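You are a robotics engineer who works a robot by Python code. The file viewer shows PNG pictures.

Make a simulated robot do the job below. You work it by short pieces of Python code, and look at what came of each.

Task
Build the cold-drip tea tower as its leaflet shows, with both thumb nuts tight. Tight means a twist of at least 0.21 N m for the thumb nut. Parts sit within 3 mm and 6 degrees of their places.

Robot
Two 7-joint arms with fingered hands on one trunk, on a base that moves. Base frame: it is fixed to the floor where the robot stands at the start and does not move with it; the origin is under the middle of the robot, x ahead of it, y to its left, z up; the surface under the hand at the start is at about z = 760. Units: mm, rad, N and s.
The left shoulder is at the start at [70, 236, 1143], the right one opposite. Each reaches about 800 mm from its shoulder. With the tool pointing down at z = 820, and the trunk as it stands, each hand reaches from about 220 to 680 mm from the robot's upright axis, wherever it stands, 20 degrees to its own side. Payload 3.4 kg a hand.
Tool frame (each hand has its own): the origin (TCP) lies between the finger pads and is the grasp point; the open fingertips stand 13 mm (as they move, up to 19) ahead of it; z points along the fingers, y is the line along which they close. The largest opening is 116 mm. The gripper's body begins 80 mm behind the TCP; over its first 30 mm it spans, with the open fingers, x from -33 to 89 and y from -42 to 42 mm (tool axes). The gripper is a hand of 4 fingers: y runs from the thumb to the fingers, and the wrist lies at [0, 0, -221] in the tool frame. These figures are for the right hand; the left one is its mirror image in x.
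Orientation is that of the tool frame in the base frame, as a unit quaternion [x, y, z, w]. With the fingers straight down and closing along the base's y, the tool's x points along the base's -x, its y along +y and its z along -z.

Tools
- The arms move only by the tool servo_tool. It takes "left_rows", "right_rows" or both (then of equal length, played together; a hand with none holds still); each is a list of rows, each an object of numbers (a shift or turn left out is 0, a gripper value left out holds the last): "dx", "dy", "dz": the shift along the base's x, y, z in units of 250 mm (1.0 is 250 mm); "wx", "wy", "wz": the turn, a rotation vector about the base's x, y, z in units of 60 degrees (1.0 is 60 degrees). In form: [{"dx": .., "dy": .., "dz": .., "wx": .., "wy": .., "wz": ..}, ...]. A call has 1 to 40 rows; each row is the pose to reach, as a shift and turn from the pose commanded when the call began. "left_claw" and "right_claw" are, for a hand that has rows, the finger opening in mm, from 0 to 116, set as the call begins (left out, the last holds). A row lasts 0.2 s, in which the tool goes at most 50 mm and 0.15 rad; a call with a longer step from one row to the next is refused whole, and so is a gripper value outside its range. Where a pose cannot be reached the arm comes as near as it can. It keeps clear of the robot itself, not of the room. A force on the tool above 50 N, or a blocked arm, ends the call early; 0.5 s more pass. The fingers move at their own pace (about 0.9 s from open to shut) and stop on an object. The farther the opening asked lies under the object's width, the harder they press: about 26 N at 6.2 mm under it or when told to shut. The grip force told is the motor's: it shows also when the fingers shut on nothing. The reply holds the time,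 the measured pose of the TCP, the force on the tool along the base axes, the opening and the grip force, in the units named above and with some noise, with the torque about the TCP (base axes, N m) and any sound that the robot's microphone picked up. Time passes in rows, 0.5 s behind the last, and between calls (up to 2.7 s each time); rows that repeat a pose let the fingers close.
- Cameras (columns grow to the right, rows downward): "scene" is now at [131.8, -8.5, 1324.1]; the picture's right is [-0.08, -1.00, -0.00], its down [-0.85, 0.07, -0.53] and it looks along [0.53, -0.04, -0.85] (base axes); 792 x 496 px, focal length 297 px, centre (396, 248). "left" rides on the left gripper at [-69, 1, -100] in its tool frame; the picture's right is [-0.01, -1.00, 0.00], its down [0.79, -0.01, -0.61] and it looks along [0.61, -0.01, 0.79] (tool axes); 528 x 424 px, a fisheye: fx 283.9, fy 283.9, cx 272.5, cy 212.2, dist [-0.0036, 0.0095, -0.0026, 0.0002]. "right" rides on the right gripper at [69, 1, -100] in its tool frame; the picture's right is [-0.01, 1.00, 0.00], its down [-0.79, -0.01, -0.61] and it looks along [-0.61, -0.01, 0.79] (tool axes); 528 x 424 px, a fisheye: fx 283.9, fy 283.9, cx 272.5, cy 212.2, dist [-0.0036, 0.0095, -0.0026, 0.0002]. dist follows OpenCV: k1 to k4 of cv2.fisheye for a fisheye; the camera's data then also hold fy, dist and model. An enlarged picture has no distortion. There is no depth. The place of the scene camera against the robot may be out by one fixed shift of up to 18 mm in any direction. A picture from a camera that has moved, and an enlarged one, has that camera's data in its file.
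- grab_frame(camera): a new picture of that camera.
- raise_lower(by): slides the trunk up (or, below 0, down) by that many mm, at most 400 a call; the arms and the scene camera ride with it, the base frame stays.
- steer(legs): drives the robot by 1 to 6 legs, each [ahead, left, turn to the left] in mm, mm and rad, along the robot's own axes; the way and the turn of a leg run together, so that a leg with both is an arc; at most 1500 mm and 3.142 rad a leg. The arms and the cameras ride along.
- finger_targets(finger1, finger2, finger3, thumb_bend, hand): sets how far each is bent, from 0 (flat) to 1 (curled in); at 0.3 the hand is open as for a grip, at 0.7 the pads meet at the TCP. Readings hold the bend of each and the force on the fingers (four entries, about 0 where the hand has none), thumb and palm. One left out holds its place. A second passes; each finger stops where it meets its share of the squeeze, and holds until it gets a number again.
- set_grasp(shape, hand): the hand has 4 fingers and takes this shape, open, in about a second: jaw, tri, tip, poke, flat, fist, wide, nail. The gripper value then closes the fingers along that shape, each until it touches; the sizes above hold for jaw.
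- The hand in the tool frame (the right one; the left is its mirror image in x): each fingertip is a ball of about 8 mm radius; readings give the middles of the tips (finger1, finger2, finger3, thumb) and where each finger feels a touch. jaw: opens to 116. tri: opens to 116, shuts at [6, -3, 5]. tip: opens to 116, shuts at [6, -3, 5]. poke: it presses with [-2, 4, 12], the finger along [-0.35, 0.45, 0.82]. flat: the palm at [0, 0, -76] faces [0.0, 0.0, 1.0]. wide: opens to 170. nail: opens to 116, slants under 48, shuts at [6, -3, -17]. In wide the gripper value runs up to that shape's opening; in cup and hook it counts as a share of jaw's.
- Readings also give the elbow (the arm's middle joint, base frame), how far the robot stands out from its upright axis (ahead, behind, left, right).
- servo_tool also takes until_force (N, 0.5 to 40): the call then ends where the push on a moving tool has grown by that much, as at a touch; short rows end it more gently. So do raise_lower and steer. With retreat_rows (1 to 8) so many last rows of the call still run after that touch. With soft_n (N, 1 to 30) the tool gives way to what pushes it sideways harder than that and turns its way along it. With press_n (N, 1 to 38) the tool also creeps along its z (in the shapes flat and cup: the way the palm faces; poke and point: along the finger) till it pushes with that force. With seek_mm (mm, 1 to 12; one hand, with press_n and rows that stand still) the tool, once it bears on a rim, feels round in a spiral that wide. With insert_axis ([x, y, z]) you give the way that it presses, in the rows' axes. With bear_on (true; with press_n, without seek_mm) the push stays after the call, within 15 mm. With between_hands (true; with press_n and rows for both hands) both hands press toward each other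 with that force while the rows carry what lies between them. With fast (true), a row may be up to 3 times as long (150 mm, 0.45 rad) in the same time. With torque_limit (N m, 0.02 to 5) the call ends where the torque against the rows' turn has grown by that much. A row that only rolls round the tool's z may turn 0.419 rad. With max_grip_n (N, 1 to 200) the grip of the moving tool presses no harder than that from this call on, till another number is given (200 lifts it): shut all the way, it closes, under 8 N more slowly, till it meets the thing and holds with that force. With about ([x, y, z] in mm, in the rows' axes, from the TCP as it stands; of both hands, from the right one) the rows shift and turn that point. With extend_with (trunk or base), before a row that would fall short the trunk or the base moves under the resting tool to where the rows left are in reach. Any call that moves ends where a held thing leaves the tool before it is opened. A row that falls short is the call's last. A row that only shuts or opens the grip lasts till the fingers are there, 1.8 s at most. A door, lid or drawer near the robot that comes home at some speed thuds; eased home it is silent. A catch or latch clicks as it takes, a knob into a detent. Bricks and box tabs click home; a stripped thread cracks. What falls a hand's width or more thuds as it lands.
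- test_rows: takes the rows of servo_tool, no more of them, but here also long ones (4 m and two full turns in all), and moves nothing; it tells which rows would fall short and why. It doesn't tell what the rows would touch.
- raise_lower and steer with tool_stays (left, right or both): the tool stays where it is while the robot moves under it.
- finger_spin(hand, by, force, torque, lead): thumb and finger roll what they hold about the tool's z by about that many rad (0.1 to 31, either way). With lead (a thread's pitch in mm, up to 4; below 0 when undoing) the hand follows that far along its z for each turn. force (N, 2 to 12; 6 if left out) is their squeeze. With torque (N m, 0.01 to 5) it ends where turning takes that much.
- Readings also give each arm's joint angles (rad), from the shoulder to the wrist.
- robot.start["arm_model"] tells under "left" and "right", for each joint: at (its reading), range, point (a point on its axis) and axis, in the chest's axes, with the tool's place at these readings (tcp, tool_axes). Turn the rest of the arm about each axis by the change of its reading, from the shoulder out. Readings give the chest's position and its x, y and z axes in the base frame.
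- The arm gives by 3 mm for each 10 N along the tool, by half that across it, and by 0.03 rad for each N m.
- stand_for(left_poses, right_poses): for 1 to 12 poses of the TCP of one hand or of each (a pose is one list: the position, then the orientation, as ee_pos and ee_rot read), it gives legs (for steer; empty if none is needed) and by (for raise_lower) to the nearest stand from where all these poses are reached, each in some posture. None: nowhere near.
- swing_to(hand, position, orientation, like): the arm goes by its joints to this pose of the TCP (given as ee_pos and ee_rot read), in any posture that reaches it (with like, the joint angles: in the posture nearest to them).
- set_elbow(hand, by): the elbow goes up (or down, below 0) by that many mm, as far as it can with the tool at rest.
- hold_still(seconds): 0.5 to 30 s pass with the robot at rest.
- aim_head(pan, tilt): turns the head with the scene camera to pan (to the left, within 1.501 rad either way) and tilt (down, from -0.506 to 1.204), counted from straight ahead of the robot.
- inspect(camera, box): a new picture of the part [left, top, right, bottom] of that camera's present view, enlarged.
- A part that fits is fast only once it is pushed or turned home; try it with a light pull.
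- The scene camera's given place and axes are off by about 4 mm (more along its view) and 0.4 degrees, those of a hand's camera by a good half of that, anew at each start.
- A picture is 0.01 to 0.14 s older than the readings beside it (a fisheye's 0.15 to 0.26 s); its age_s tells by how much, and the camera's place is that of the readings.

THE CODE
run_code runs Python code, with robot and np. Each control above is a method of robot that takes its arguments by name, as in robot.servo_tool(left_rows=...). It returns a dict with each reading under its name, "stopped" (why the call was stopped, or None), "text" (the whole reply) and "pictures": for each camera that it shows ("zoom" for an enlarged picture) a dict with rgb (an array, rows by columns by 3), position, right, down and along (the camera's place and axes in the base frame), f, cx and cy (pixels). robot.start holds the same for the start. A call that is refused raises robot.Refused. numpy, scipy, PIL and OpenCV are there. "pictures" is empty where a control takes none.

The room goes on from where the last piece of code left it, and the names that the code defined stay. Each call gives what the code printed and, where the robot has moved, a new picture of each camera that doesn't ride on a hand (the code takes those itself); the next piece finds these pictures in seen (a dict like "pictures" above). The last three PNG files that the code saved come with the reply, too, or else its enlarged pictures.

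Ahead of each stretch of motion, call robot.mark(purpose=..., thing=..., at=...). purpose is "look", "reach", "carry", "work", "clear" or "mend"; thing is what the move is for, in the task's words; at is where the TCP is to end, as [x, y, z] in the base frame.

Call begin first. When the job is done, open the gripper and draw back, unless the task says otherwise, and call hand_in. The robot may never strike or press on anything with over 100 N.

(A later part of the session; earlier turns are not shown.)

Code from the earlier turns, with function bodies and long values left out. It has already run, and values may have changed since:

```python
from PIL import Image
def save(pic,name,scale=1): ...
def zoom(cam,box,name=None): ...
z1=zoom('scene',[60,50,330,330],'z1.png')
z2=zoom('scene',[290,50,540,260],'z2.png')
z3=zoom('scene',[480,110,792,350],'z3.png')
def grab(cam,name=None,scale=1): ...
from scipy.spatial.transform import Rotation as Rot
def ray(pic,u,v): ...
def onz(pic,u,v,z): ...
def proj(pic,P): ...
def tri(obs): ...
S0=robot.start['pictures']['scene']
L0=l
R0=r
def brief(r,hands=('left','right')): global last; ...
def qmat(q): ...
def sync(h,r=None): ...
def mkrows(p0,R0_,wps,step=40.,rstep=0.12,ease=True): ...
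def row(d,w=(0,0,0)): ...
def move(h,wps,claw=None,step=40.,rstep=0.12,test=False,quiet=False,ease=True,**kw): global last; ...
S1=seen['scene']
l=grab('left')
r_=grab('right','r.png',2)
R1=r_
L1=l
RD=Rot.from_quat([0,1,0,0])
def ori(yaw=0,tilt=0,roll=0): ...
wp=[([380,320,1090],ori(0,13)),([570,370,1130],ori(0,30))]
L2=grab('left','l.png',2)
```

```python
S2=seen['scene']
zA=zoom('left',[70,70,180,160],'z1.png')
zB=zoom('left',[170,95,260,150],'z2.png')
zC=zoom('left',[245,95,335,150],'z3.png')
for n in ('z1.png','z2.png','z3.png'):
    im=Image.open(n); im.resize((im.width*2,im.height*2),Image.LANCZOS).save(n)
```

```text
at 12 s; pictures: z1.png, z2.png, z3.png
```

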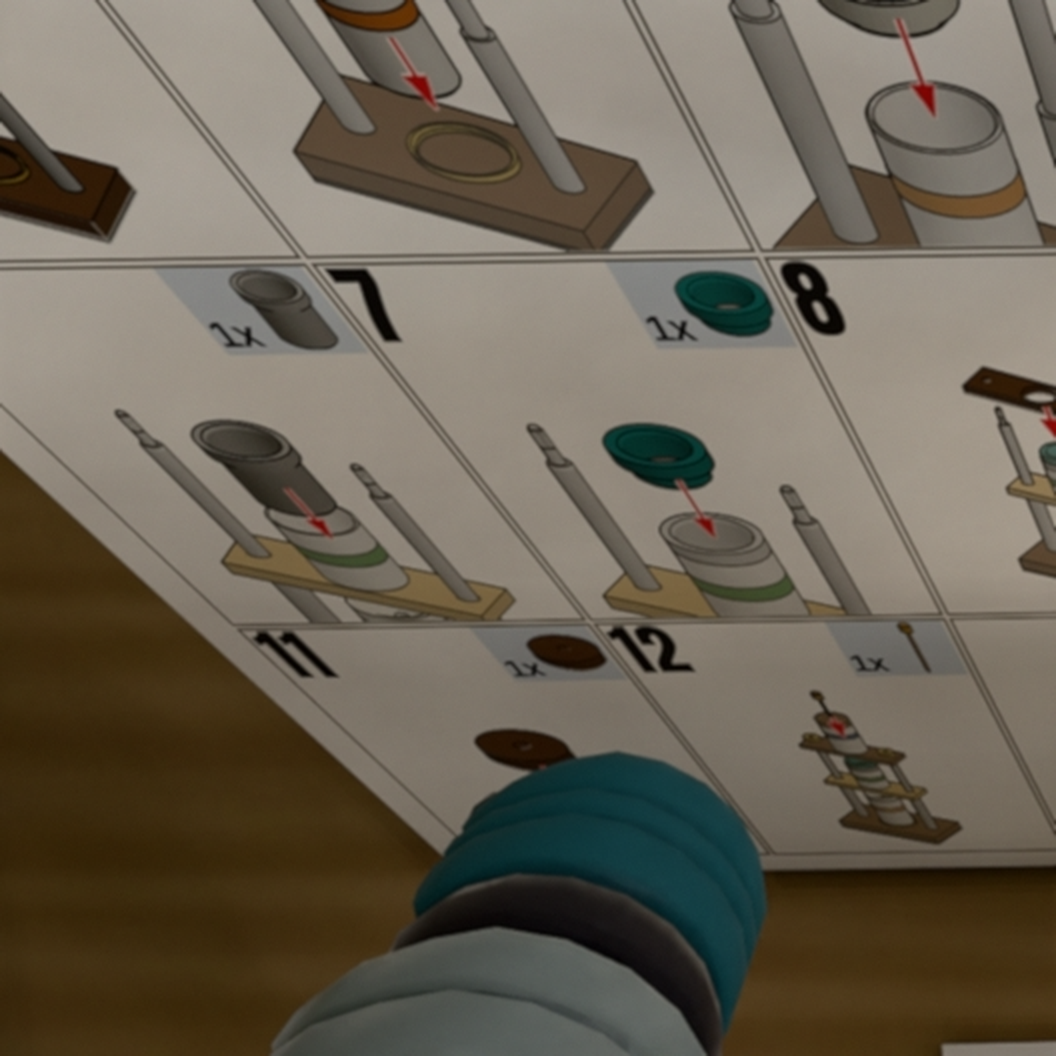

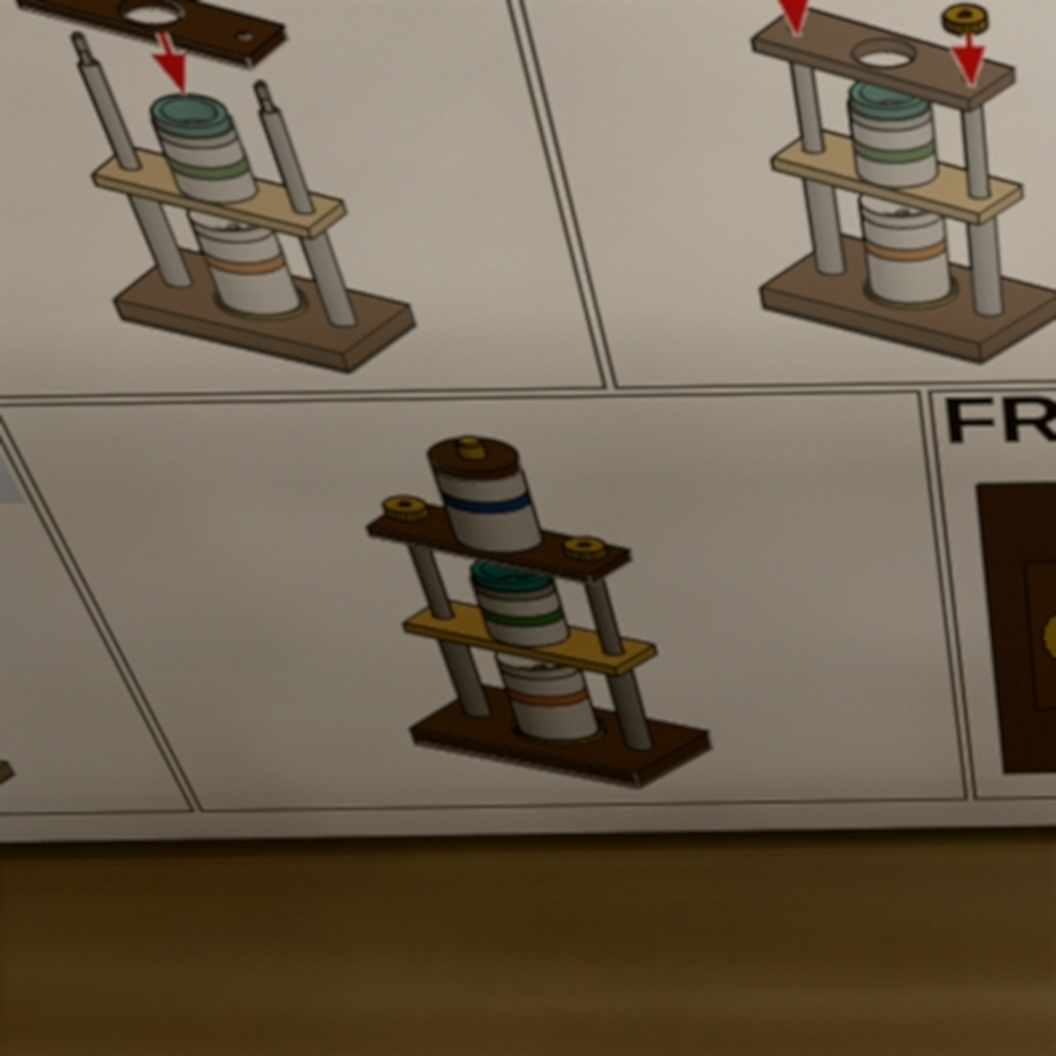

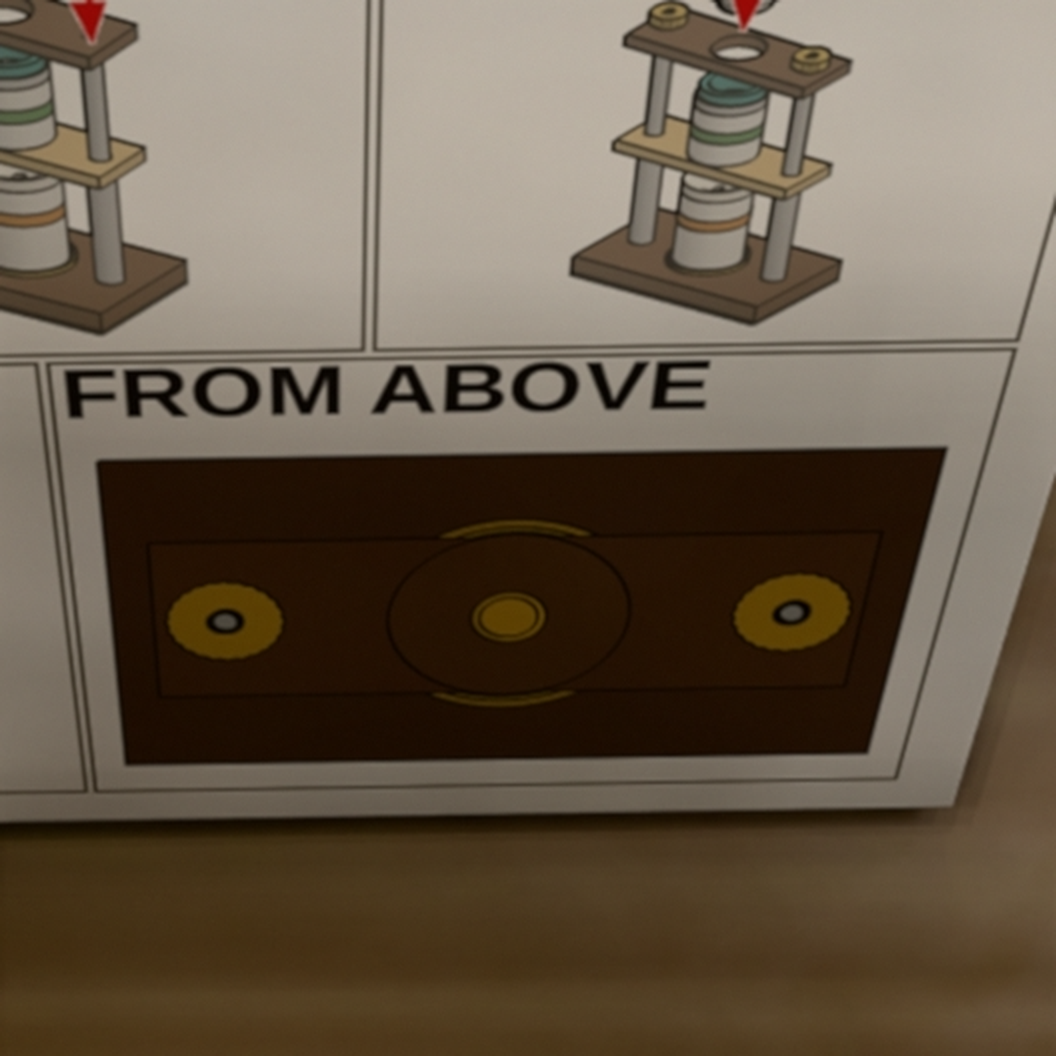

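```python
def zoom2(cam,box,name,s=2):
    z=zoom(cam,box); save(z,name,s); return z
L2_parts=zoom2('left',[430,35,528,115],'z1.png')
L2_blue=zoom2('left',[335,60,415,165],'z2.png')
L2_white=zoom2('left',[165,290,230,345],'z3.png')
```

```text
at 12 s; pictures: z1.png, z2.png, z3.png
```

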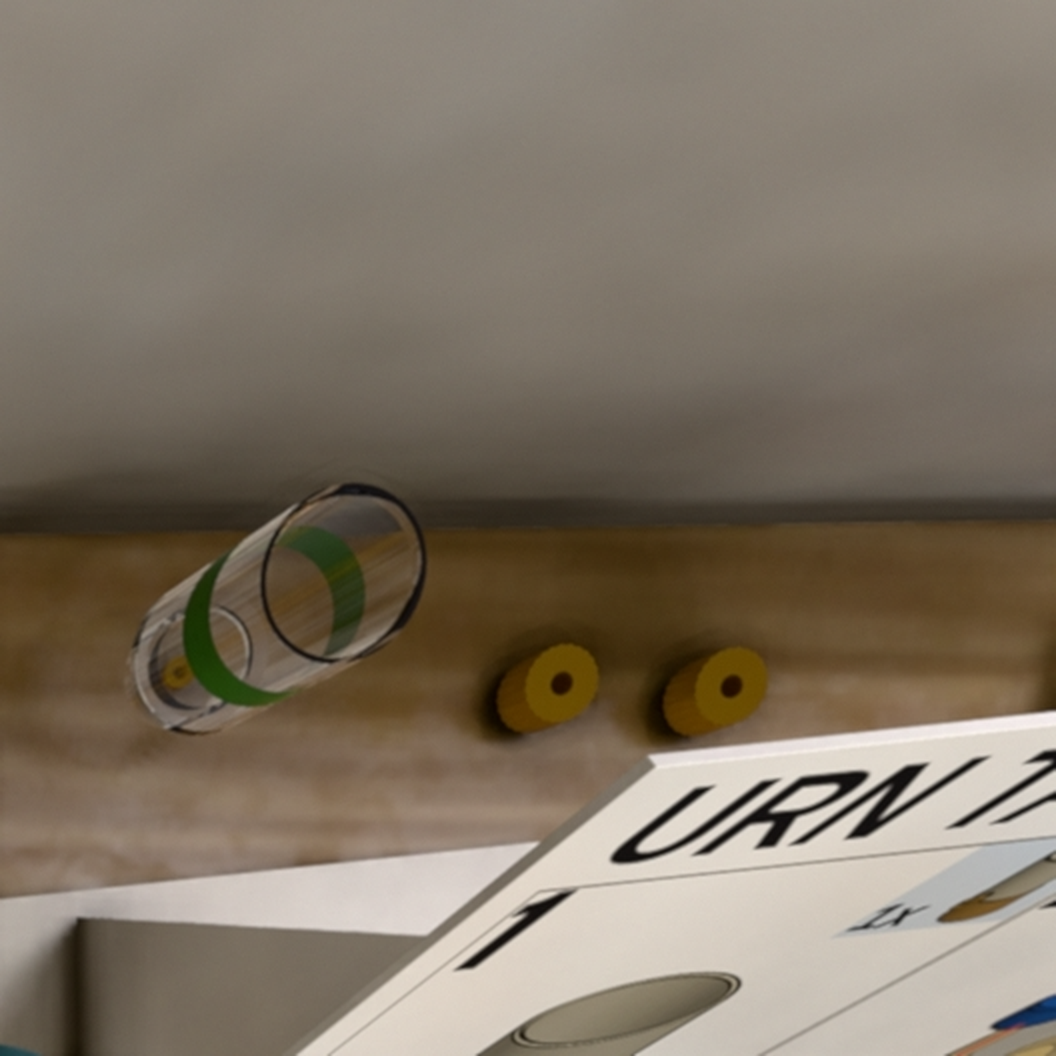

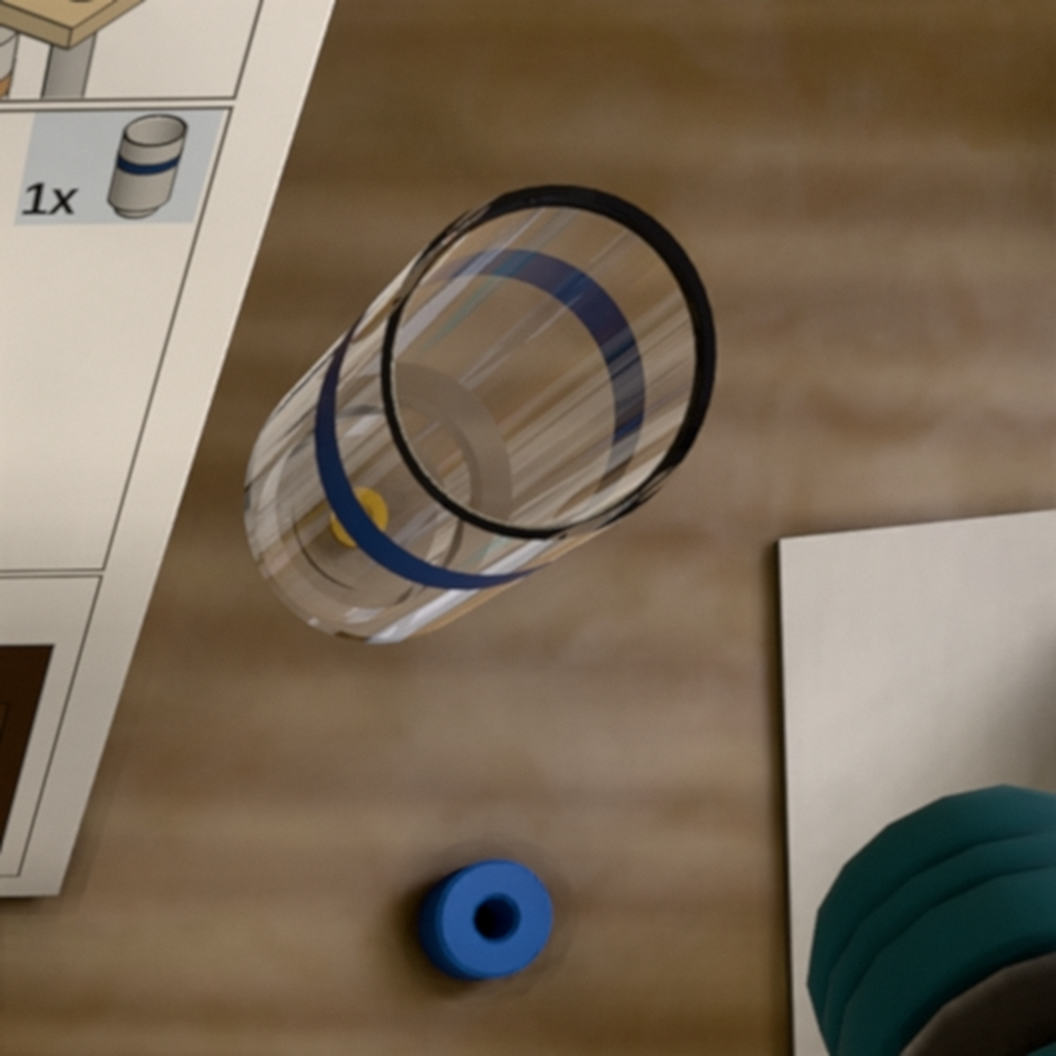

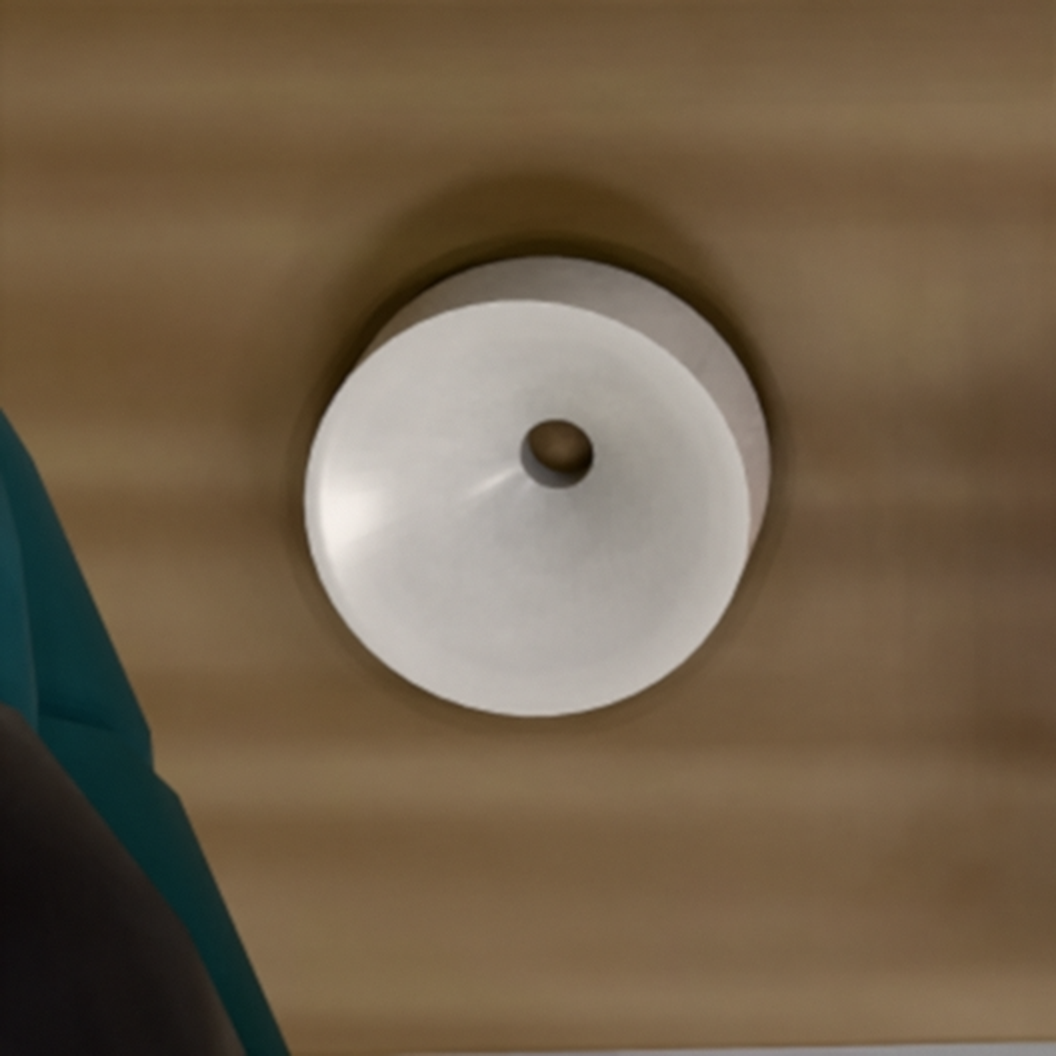

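```python
zD=zoom2('left',[20,0,210,130],'z1.png')
zE=zoom2('left',[200,0,365,110],'z2.png')
zF=zoom2('left',[275,0,360,110],'z3.png')
```

```text
at 12 s; pictures: z1.png, z2.png, z3.png
```

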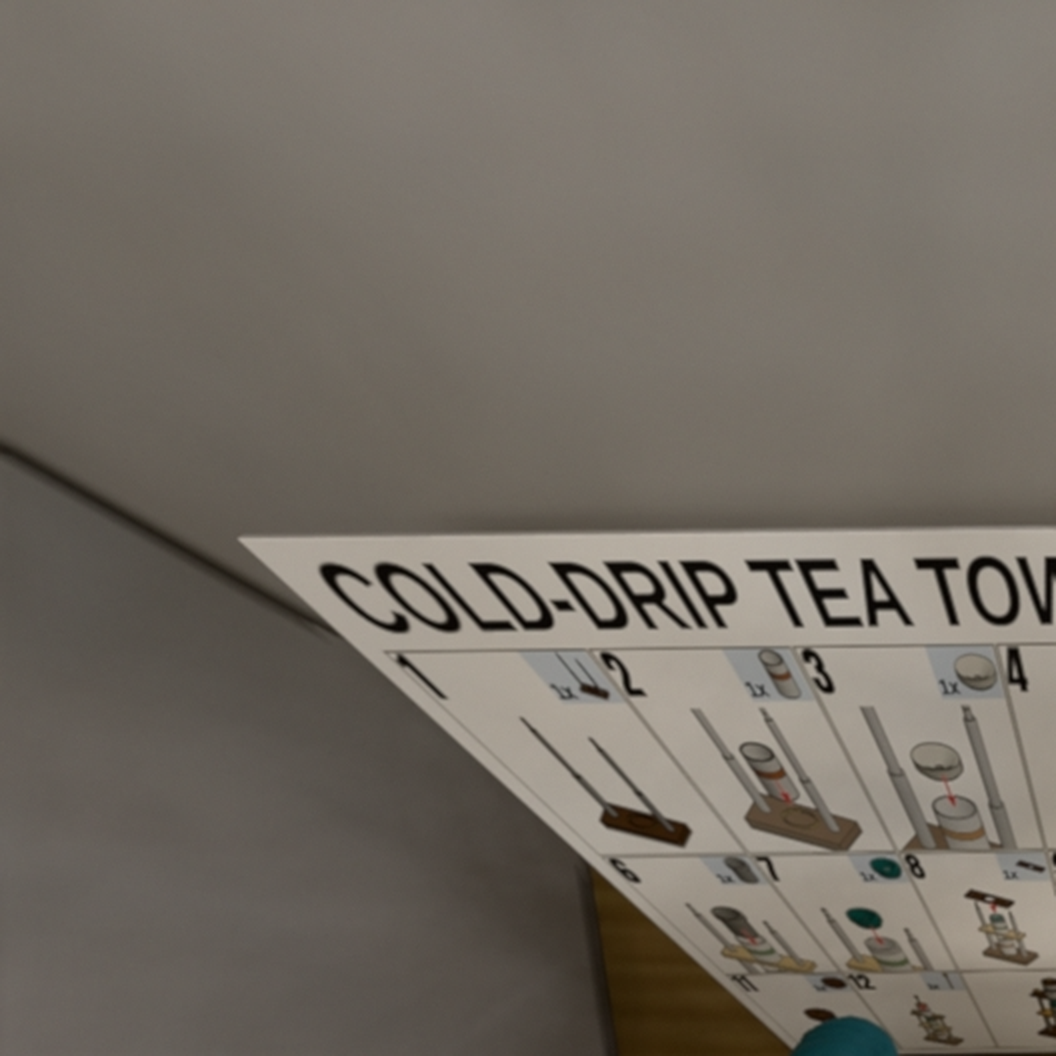

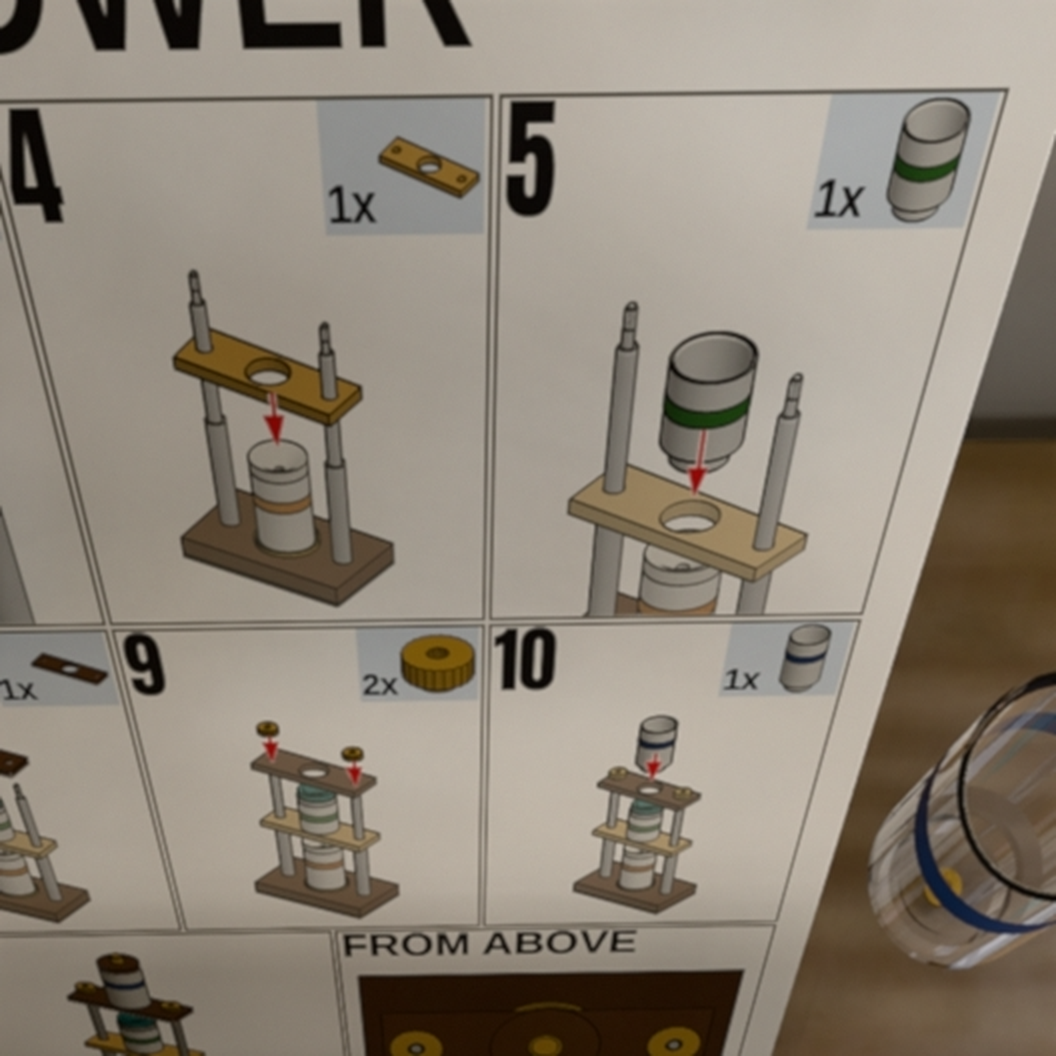

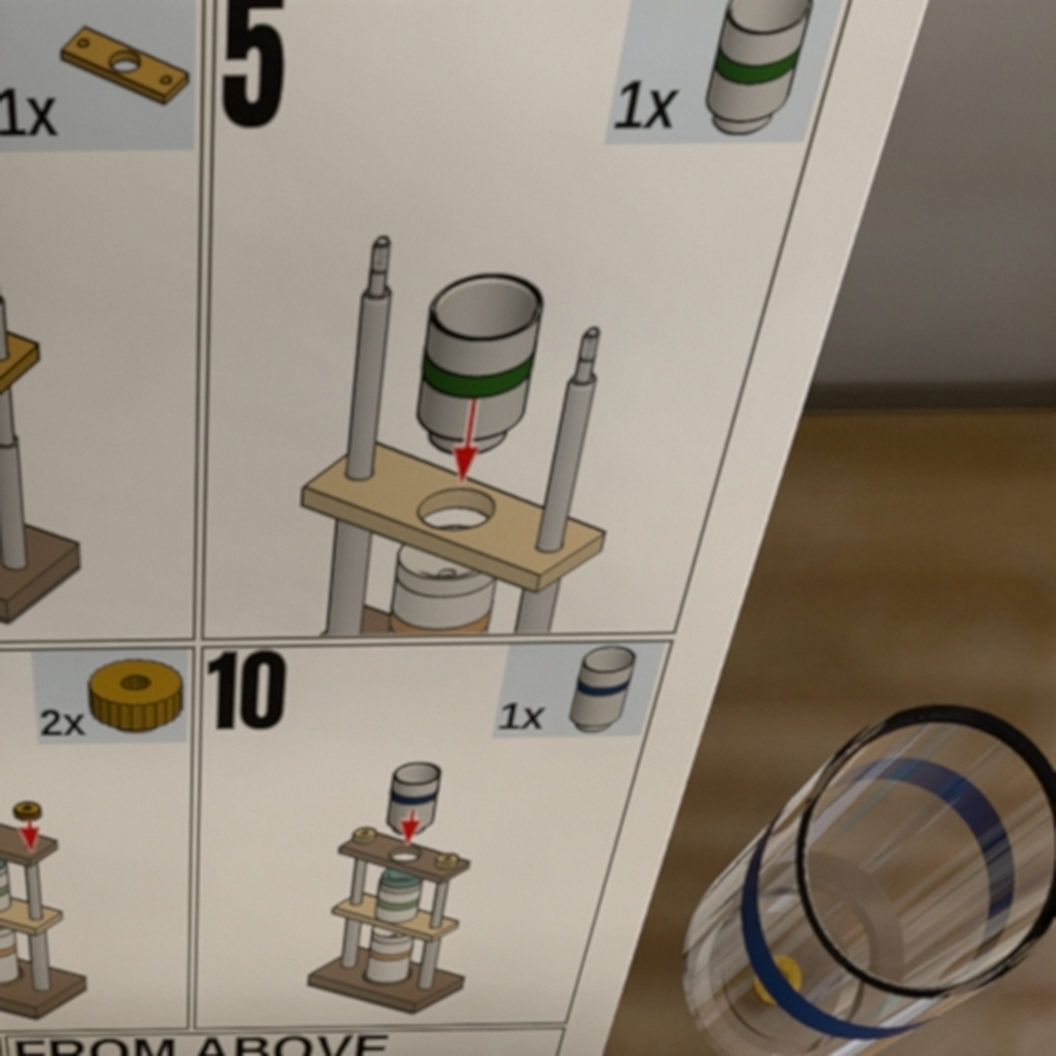

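```python
from PIL import ImageDraw
SZ={'scene':(792,496),'left':(528,424),'right':(528,424)}
PICS={}
def camR(p): return np.array([p['right'],p['down'],p['along']],float).T
def tag(z,cam,base): 
    z['cam']=cam; z['R0']=camR(base); return z
for n,(p_,c) in dict(S0=(S0,'scene'),S1=(S1,'scene'),S2=(S2,'scene'),L0=(L0,'left'),L1=(L1,'left'),L2=(L2,'left'),R0=(R0,'right'),R1=(R1,'right')).items():
    PICS[n]=tag(p_,c,p_)
for n,p_ in dict(S0a=z1,S0b=z2,S0c=z3).items(): PICS[n]=tag(p_,'scene',S0)
for n,p_ in dict(L2parts=L2_parts,L2blue=L2_blue,L2white=L2_white,L2above=zC).items(): PICS[n]=tag(p_,'left',L2)
def zat(cam,P,size,key,base=None):
    """enlarged picture round the point P, size mm wide"""
    b=base or grab(cam)
    u,v=proj(b,P); W,H=SZ[cam]
    q=np.array(P,float)-b['position']
    if cam=='scene':
        hw=size/2*b['f']/(q@b['along']); hh=hw*H/W
    else:
        hw=hh=size/2*b['f']/np.linalg.norm(q)
    hw2=min(hw,max(u,4),max(W-u,4)); hh2=min(hh,max(v,4),max(H-v,4))
    if cam!='scene':
        hw,hh=hw2,hh2
    box=[max(0,u-hw),max(0,v-hh),min(W,u+hw),min(H,v+hh)]
    z=zoom(cam,[int(round(x)) for x in box]); tag(z,cam,b); PICS[key]=z
    return z
def show(keys,name,s=1.0,cols=None,draw=None,grid=0):
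    ims=[]
    for k in keys:
        p=PICS[k]; im=Image.fromarray(np.asarray(p['rgb']).astype(np.uint8))
        im=im.resize((int(im.width*s),int(im.height*s)),Image.LANCZOS)
        d=ImageDraw.Draw(im)
        if grid:
            for x in range(0,im.width,grid): d.line([(x,0),(x,6)],fill='white'); d.text((x+2,6),str(int(x/s)),fill='white')
            for y in range(0,im.height,grid): d.line([(0,y),(6,y)],fill='white'); d.text((8,y),str(int(y/s)),fill='white')
        if draw:
            for pts,col in draw:
                q=[tuple((proj(cor(p),X)+0.5)*s) for X in pts]
                if len(q)==1: d.ellipse([q[0][0]-2,q[0][1]-2,q[0][0]+2,q[0][1]+2],outline=col)
                else: d.line(q,fill=col,width=1)
        d.text((im.width-70,im.height-14),k,fill='yellow'); ims.append(im)
    cols=cols or len(ims); w=max(i.width for i in ims); h=max(i.height for i in ims); rws=-(-len(ims)//cols)
    M=Image.new('RGB',(w*cols,h*rws))
    for i,im in enumerate(ims): M.paste(im,(w*(i%cols),h*(i//cols)))
    M.save(name)
CAL={c:np.zeros(6) for c in SZ}; CAL['shift']=np.zeros(3)
def cor(p,cal=None):
    cal=cal or CAL
    c=cal[p['cam']]; R0_=p['R0']
    D=R0_@Rot.from_rotvec(c[3:]).as_matrix()@R0_.T
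    q=dict(p); q['position']=np.array(p['position'],float)+R0_@c[:3]+(cal['shift'] if p['cam']=='scene' else 0)
    for k in('right','down','along'): q[k]=D@np.array(p[k],float)
    return q
def circ(c,r,n=48):
    a=np.linspace(0,2*np.pi,n+1); return [np.array(c,float)+[r*np.cos(t),r*np.sin(t),0] for t in a]
zat('scene',[360,-330,850],330,'S2tower',S2); zat('right',[360,-330,850],300,'R1tower',R1)
show(['S2tower'],'z1.png',1.5); show(['R1tower'],'z2.png',2); show(['L1'],'z3.png',2)
print({k:(v if k!='rgb' else v.shape) for k,v in PICS['R1tower'].items()})
```

```text
{'position': array([ 272.4, -341.9, 1407.6]), 'right': array([0., 1., 0.]), 'down': array([ 0.8, -0. ,  0.6]), 'along': array([ 0.6, -0. , -0.8]), 'f': 740.6, 'cx': 238.8, 'cy': 712.0, 'age_s': 0.206, 'rgb': (528, 528, 3), 'cam': 'right', 'R0': array([[ 0. ,  0.8,  0.6],
       [ 1. , -0. , -0. ],
       [ 0. ,  0.6, -0.8]])}
at 12 s; pictures: z1.png, z2.png, z3.png
```

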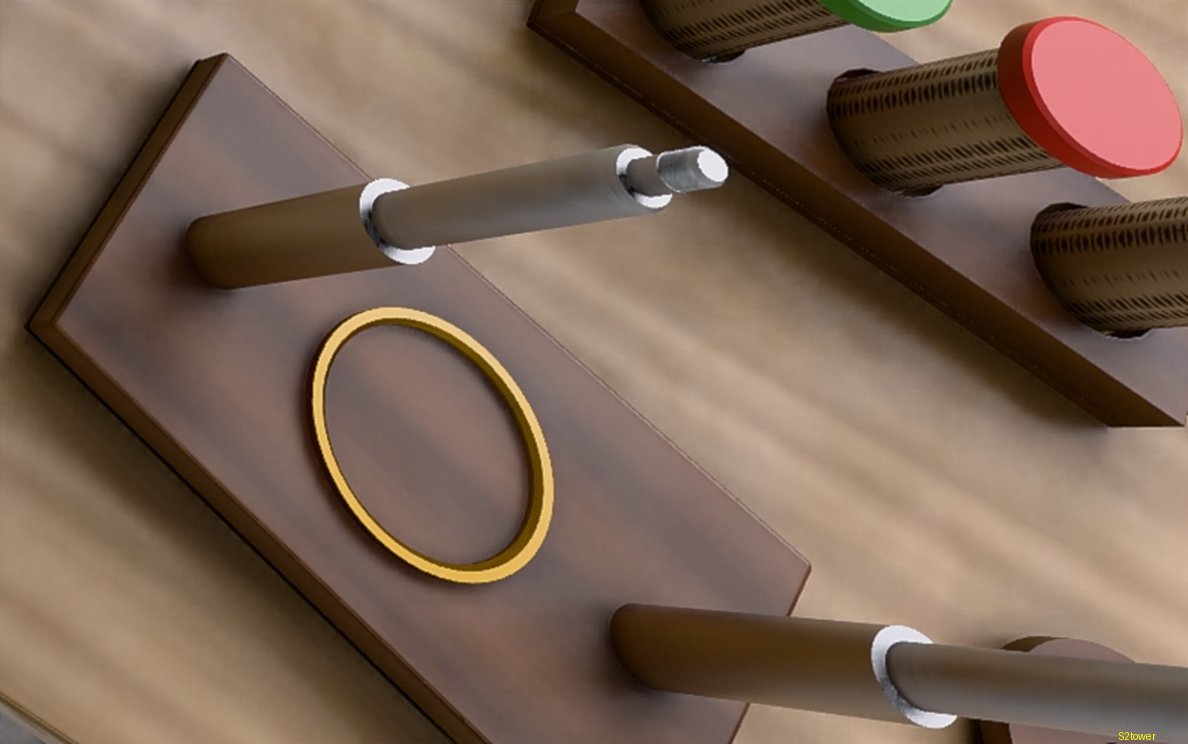

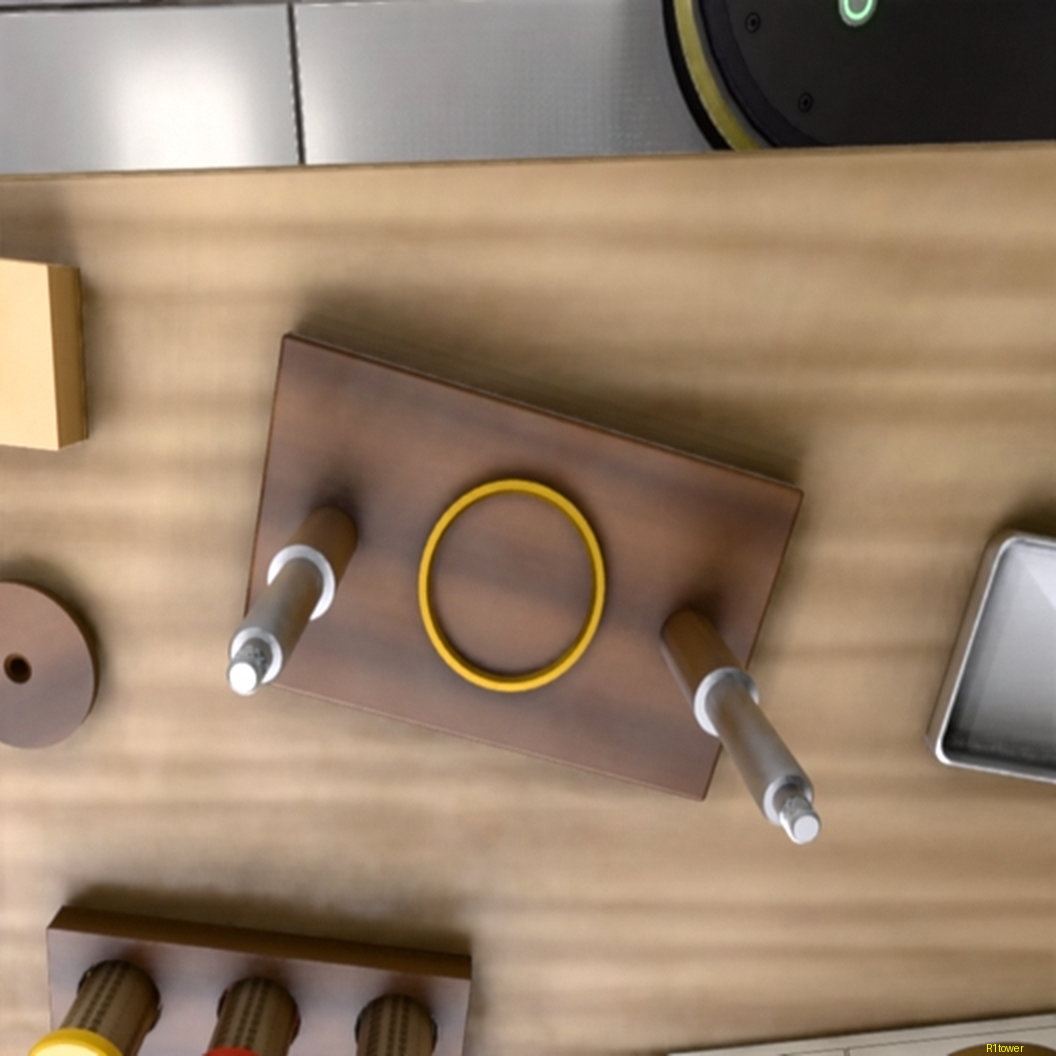

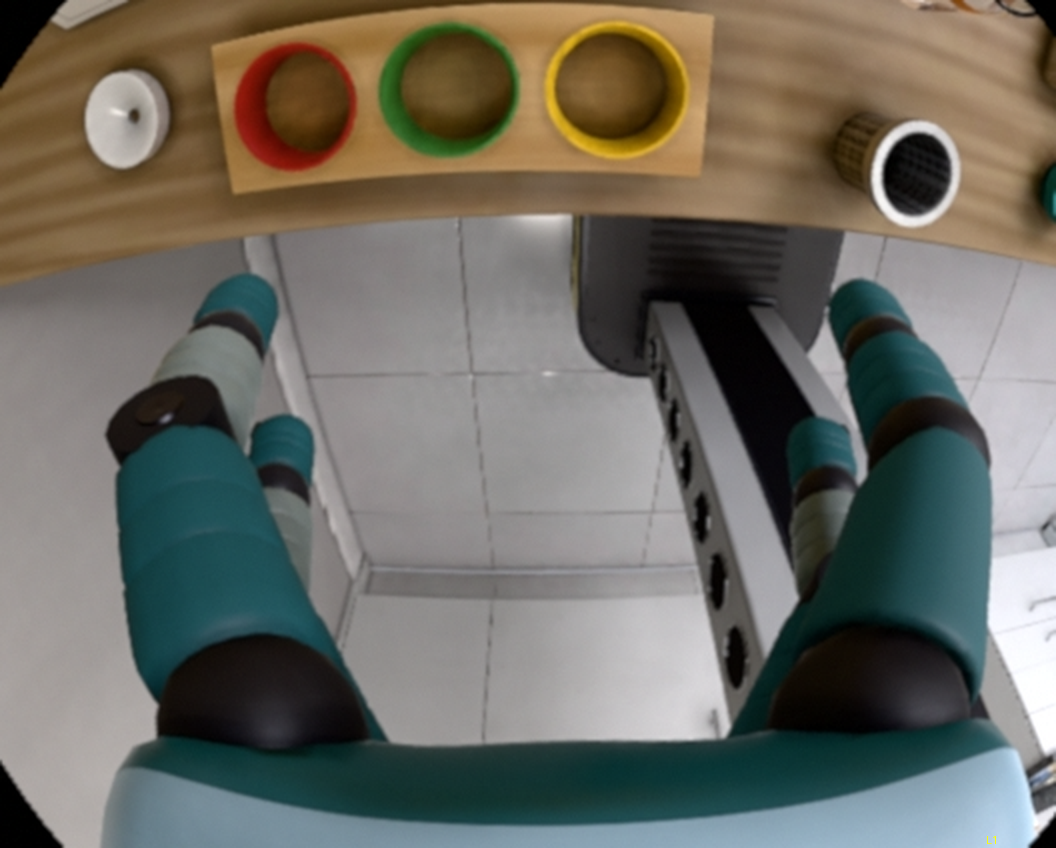

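```python
from scipy.optimize import least_squares
from scipy import ndimage as ndi
def rays(p,uv):
    uv=np.atleast_2d(np.array(uv,float))
    x=(uv[:,0]-p['cx'])/p['f']; y=(uv[:,1]-p['cy'])/p['f']
    if p.get('model')=='fisheye':
        td=np.hypot(x,y); k=p['dist']; th=td.copy()
        for _ in range(8): th=td/(1+k[0]*th**2+k[1]*th**4+k[2]*th**6+k[3]*th**8)
        s=np.sin(th)/np.maximum(td,1e-9); d=np.c_[x*s,y*s,np.cos(th)]
    else: d=np.c_[x,y,np.ones(len(x))]
    w=d@camR(p).T
    return np.array(p['position'],float),w/np.linalg.norm(w,axis=1)[:,None]
def projs(p,P):
    c=(np.atleast_2d(np.array(P,float))-np.array(p['position']))@np.linalg.inv(camR(p)).T
    if p.get('model')=='fisheye':
        r=np.hypot(c[:,0],c[:,1]); th=np.arctan2(r,c[:,2]); k=p['dist']
        s=th*(1+k[0]*th**2+k[1]*th**4+k[2]*th**6+k[3]*th**8)/np.maximum(r,1e-9)
        return np.c_[p['cx']+p['f']*c[:,0]*s,p['cy']+p['f']*c[:,1]*s]
    return np.c_[p['cx']+p['f']*c[:,0]/c[:,2],p['cy']+p['f']*c[:,1]/c[:,2]]
def proj(p,P): return projs(p,P)[0]
def onzs(p,uv,z):
    o,d=rays(p,uv); return o+d*((z-o[2])/d[:,2])[:,None]
def Z(key,u,v,z,s=1): return onzs(cor(PICS[key]),[((u+.5)/s-.5,(v+.5)/s-.5)],z)[0]
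def T(*obs):
    return tri([(cor(PICS[o[0]]),)+(((o[1]+.5)/o[3]-.5,(o[2]+.5)/o[3]-.5) if len(o)>3 else (o[1],o[2])) for o in obs])
# column
def hray(key,u,v):
    o,d=rays(PICS[key],[(u/2,v/2)]); return o[:2],d[0,:2]/np.linalg.norm(d[0,:2])
o1,d1=hray('L1',765,650);o2,d2=hray('L0',412,670)
t=np.linalg.solve(np.c_[d1,-d2],o2-o1); print('column front left edge',o1+d1*t[0])
print('rodL',T(('R1tower',805,828,2),('S2tower',712,167,1.5),('S0c',340,181)))
print('rodR',T(('R1tower',244,678,2),('S0c',572,209),('R0',303,426,2)))
print('NL',T(('R1tower',803,492,2),('S2tower',57,324,1.5),('S0c',174,403),('R0',738,155,2)))
print('FL',T(('R1tower',703,799,2),('S2tower',226,54,1.5),('S0c',180,306),('R0',684,303,2)))
print('NR',T(('R1tower',285,336,2),('S0c',391,436),('R0',434,77,2)))
for k,P,sz in [('orange',[389,76,800],150),('basket',[278,99,790],130),('teal',[291,-82,770],100),('white',[310,524,765],130),('shelves',[730,-445,780],330),('blue',[705,213,800],160),('tray',[385,-95,770],200)]:
    zat('scene',P,sz,'S2'+k,S2)
for k,P,sz in [('orange',[389,76,800],130),('basket',[278,99,790],110),('teal',[291,-82,770],80),('shelves',[710,-445,780],280),('lid',[410,-535,765],100),('needle',[295,-550,800],130),('bottles',[620,-520,850],400),('tray',[385,-95,770],160)]:
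    zat('right',P,sz,'R1'+k,R1)
show(['S2orange','S2basket','S2teal','S2white'],'z1.png',1,2,grid=100)
show(['R1orange','R1basket','R1teal','R1lid','R1needle','R1tray'],'z2.png',1,3,grid=100)
show(['R1shelves','R1bottles'],'z3.png',1.5,2,grid=150)
```

```text
column front left edge [-55.   97.9]
rodL (array([ 376.3, -261.2, 1025.2]), [1.8, 2.4, 2.4])
rodR (array([ 342.7, -396.6, 1028.5]), [0.2, 2.9, 3.0])
NL (array([ 330.6, -219.6,  763.4]), [2.0, 1.8, 2.0, 1.8])
FL (array([ 435.7, -247.9,  767.8]), [2.8, 2.0, 2.8, 3.1])
NR (array([ 282.4, -409. ,  765.2]), [0.7, 1.1, 0.4])
at 12 s; pictures: z1.png, z2.png, z3.png
```

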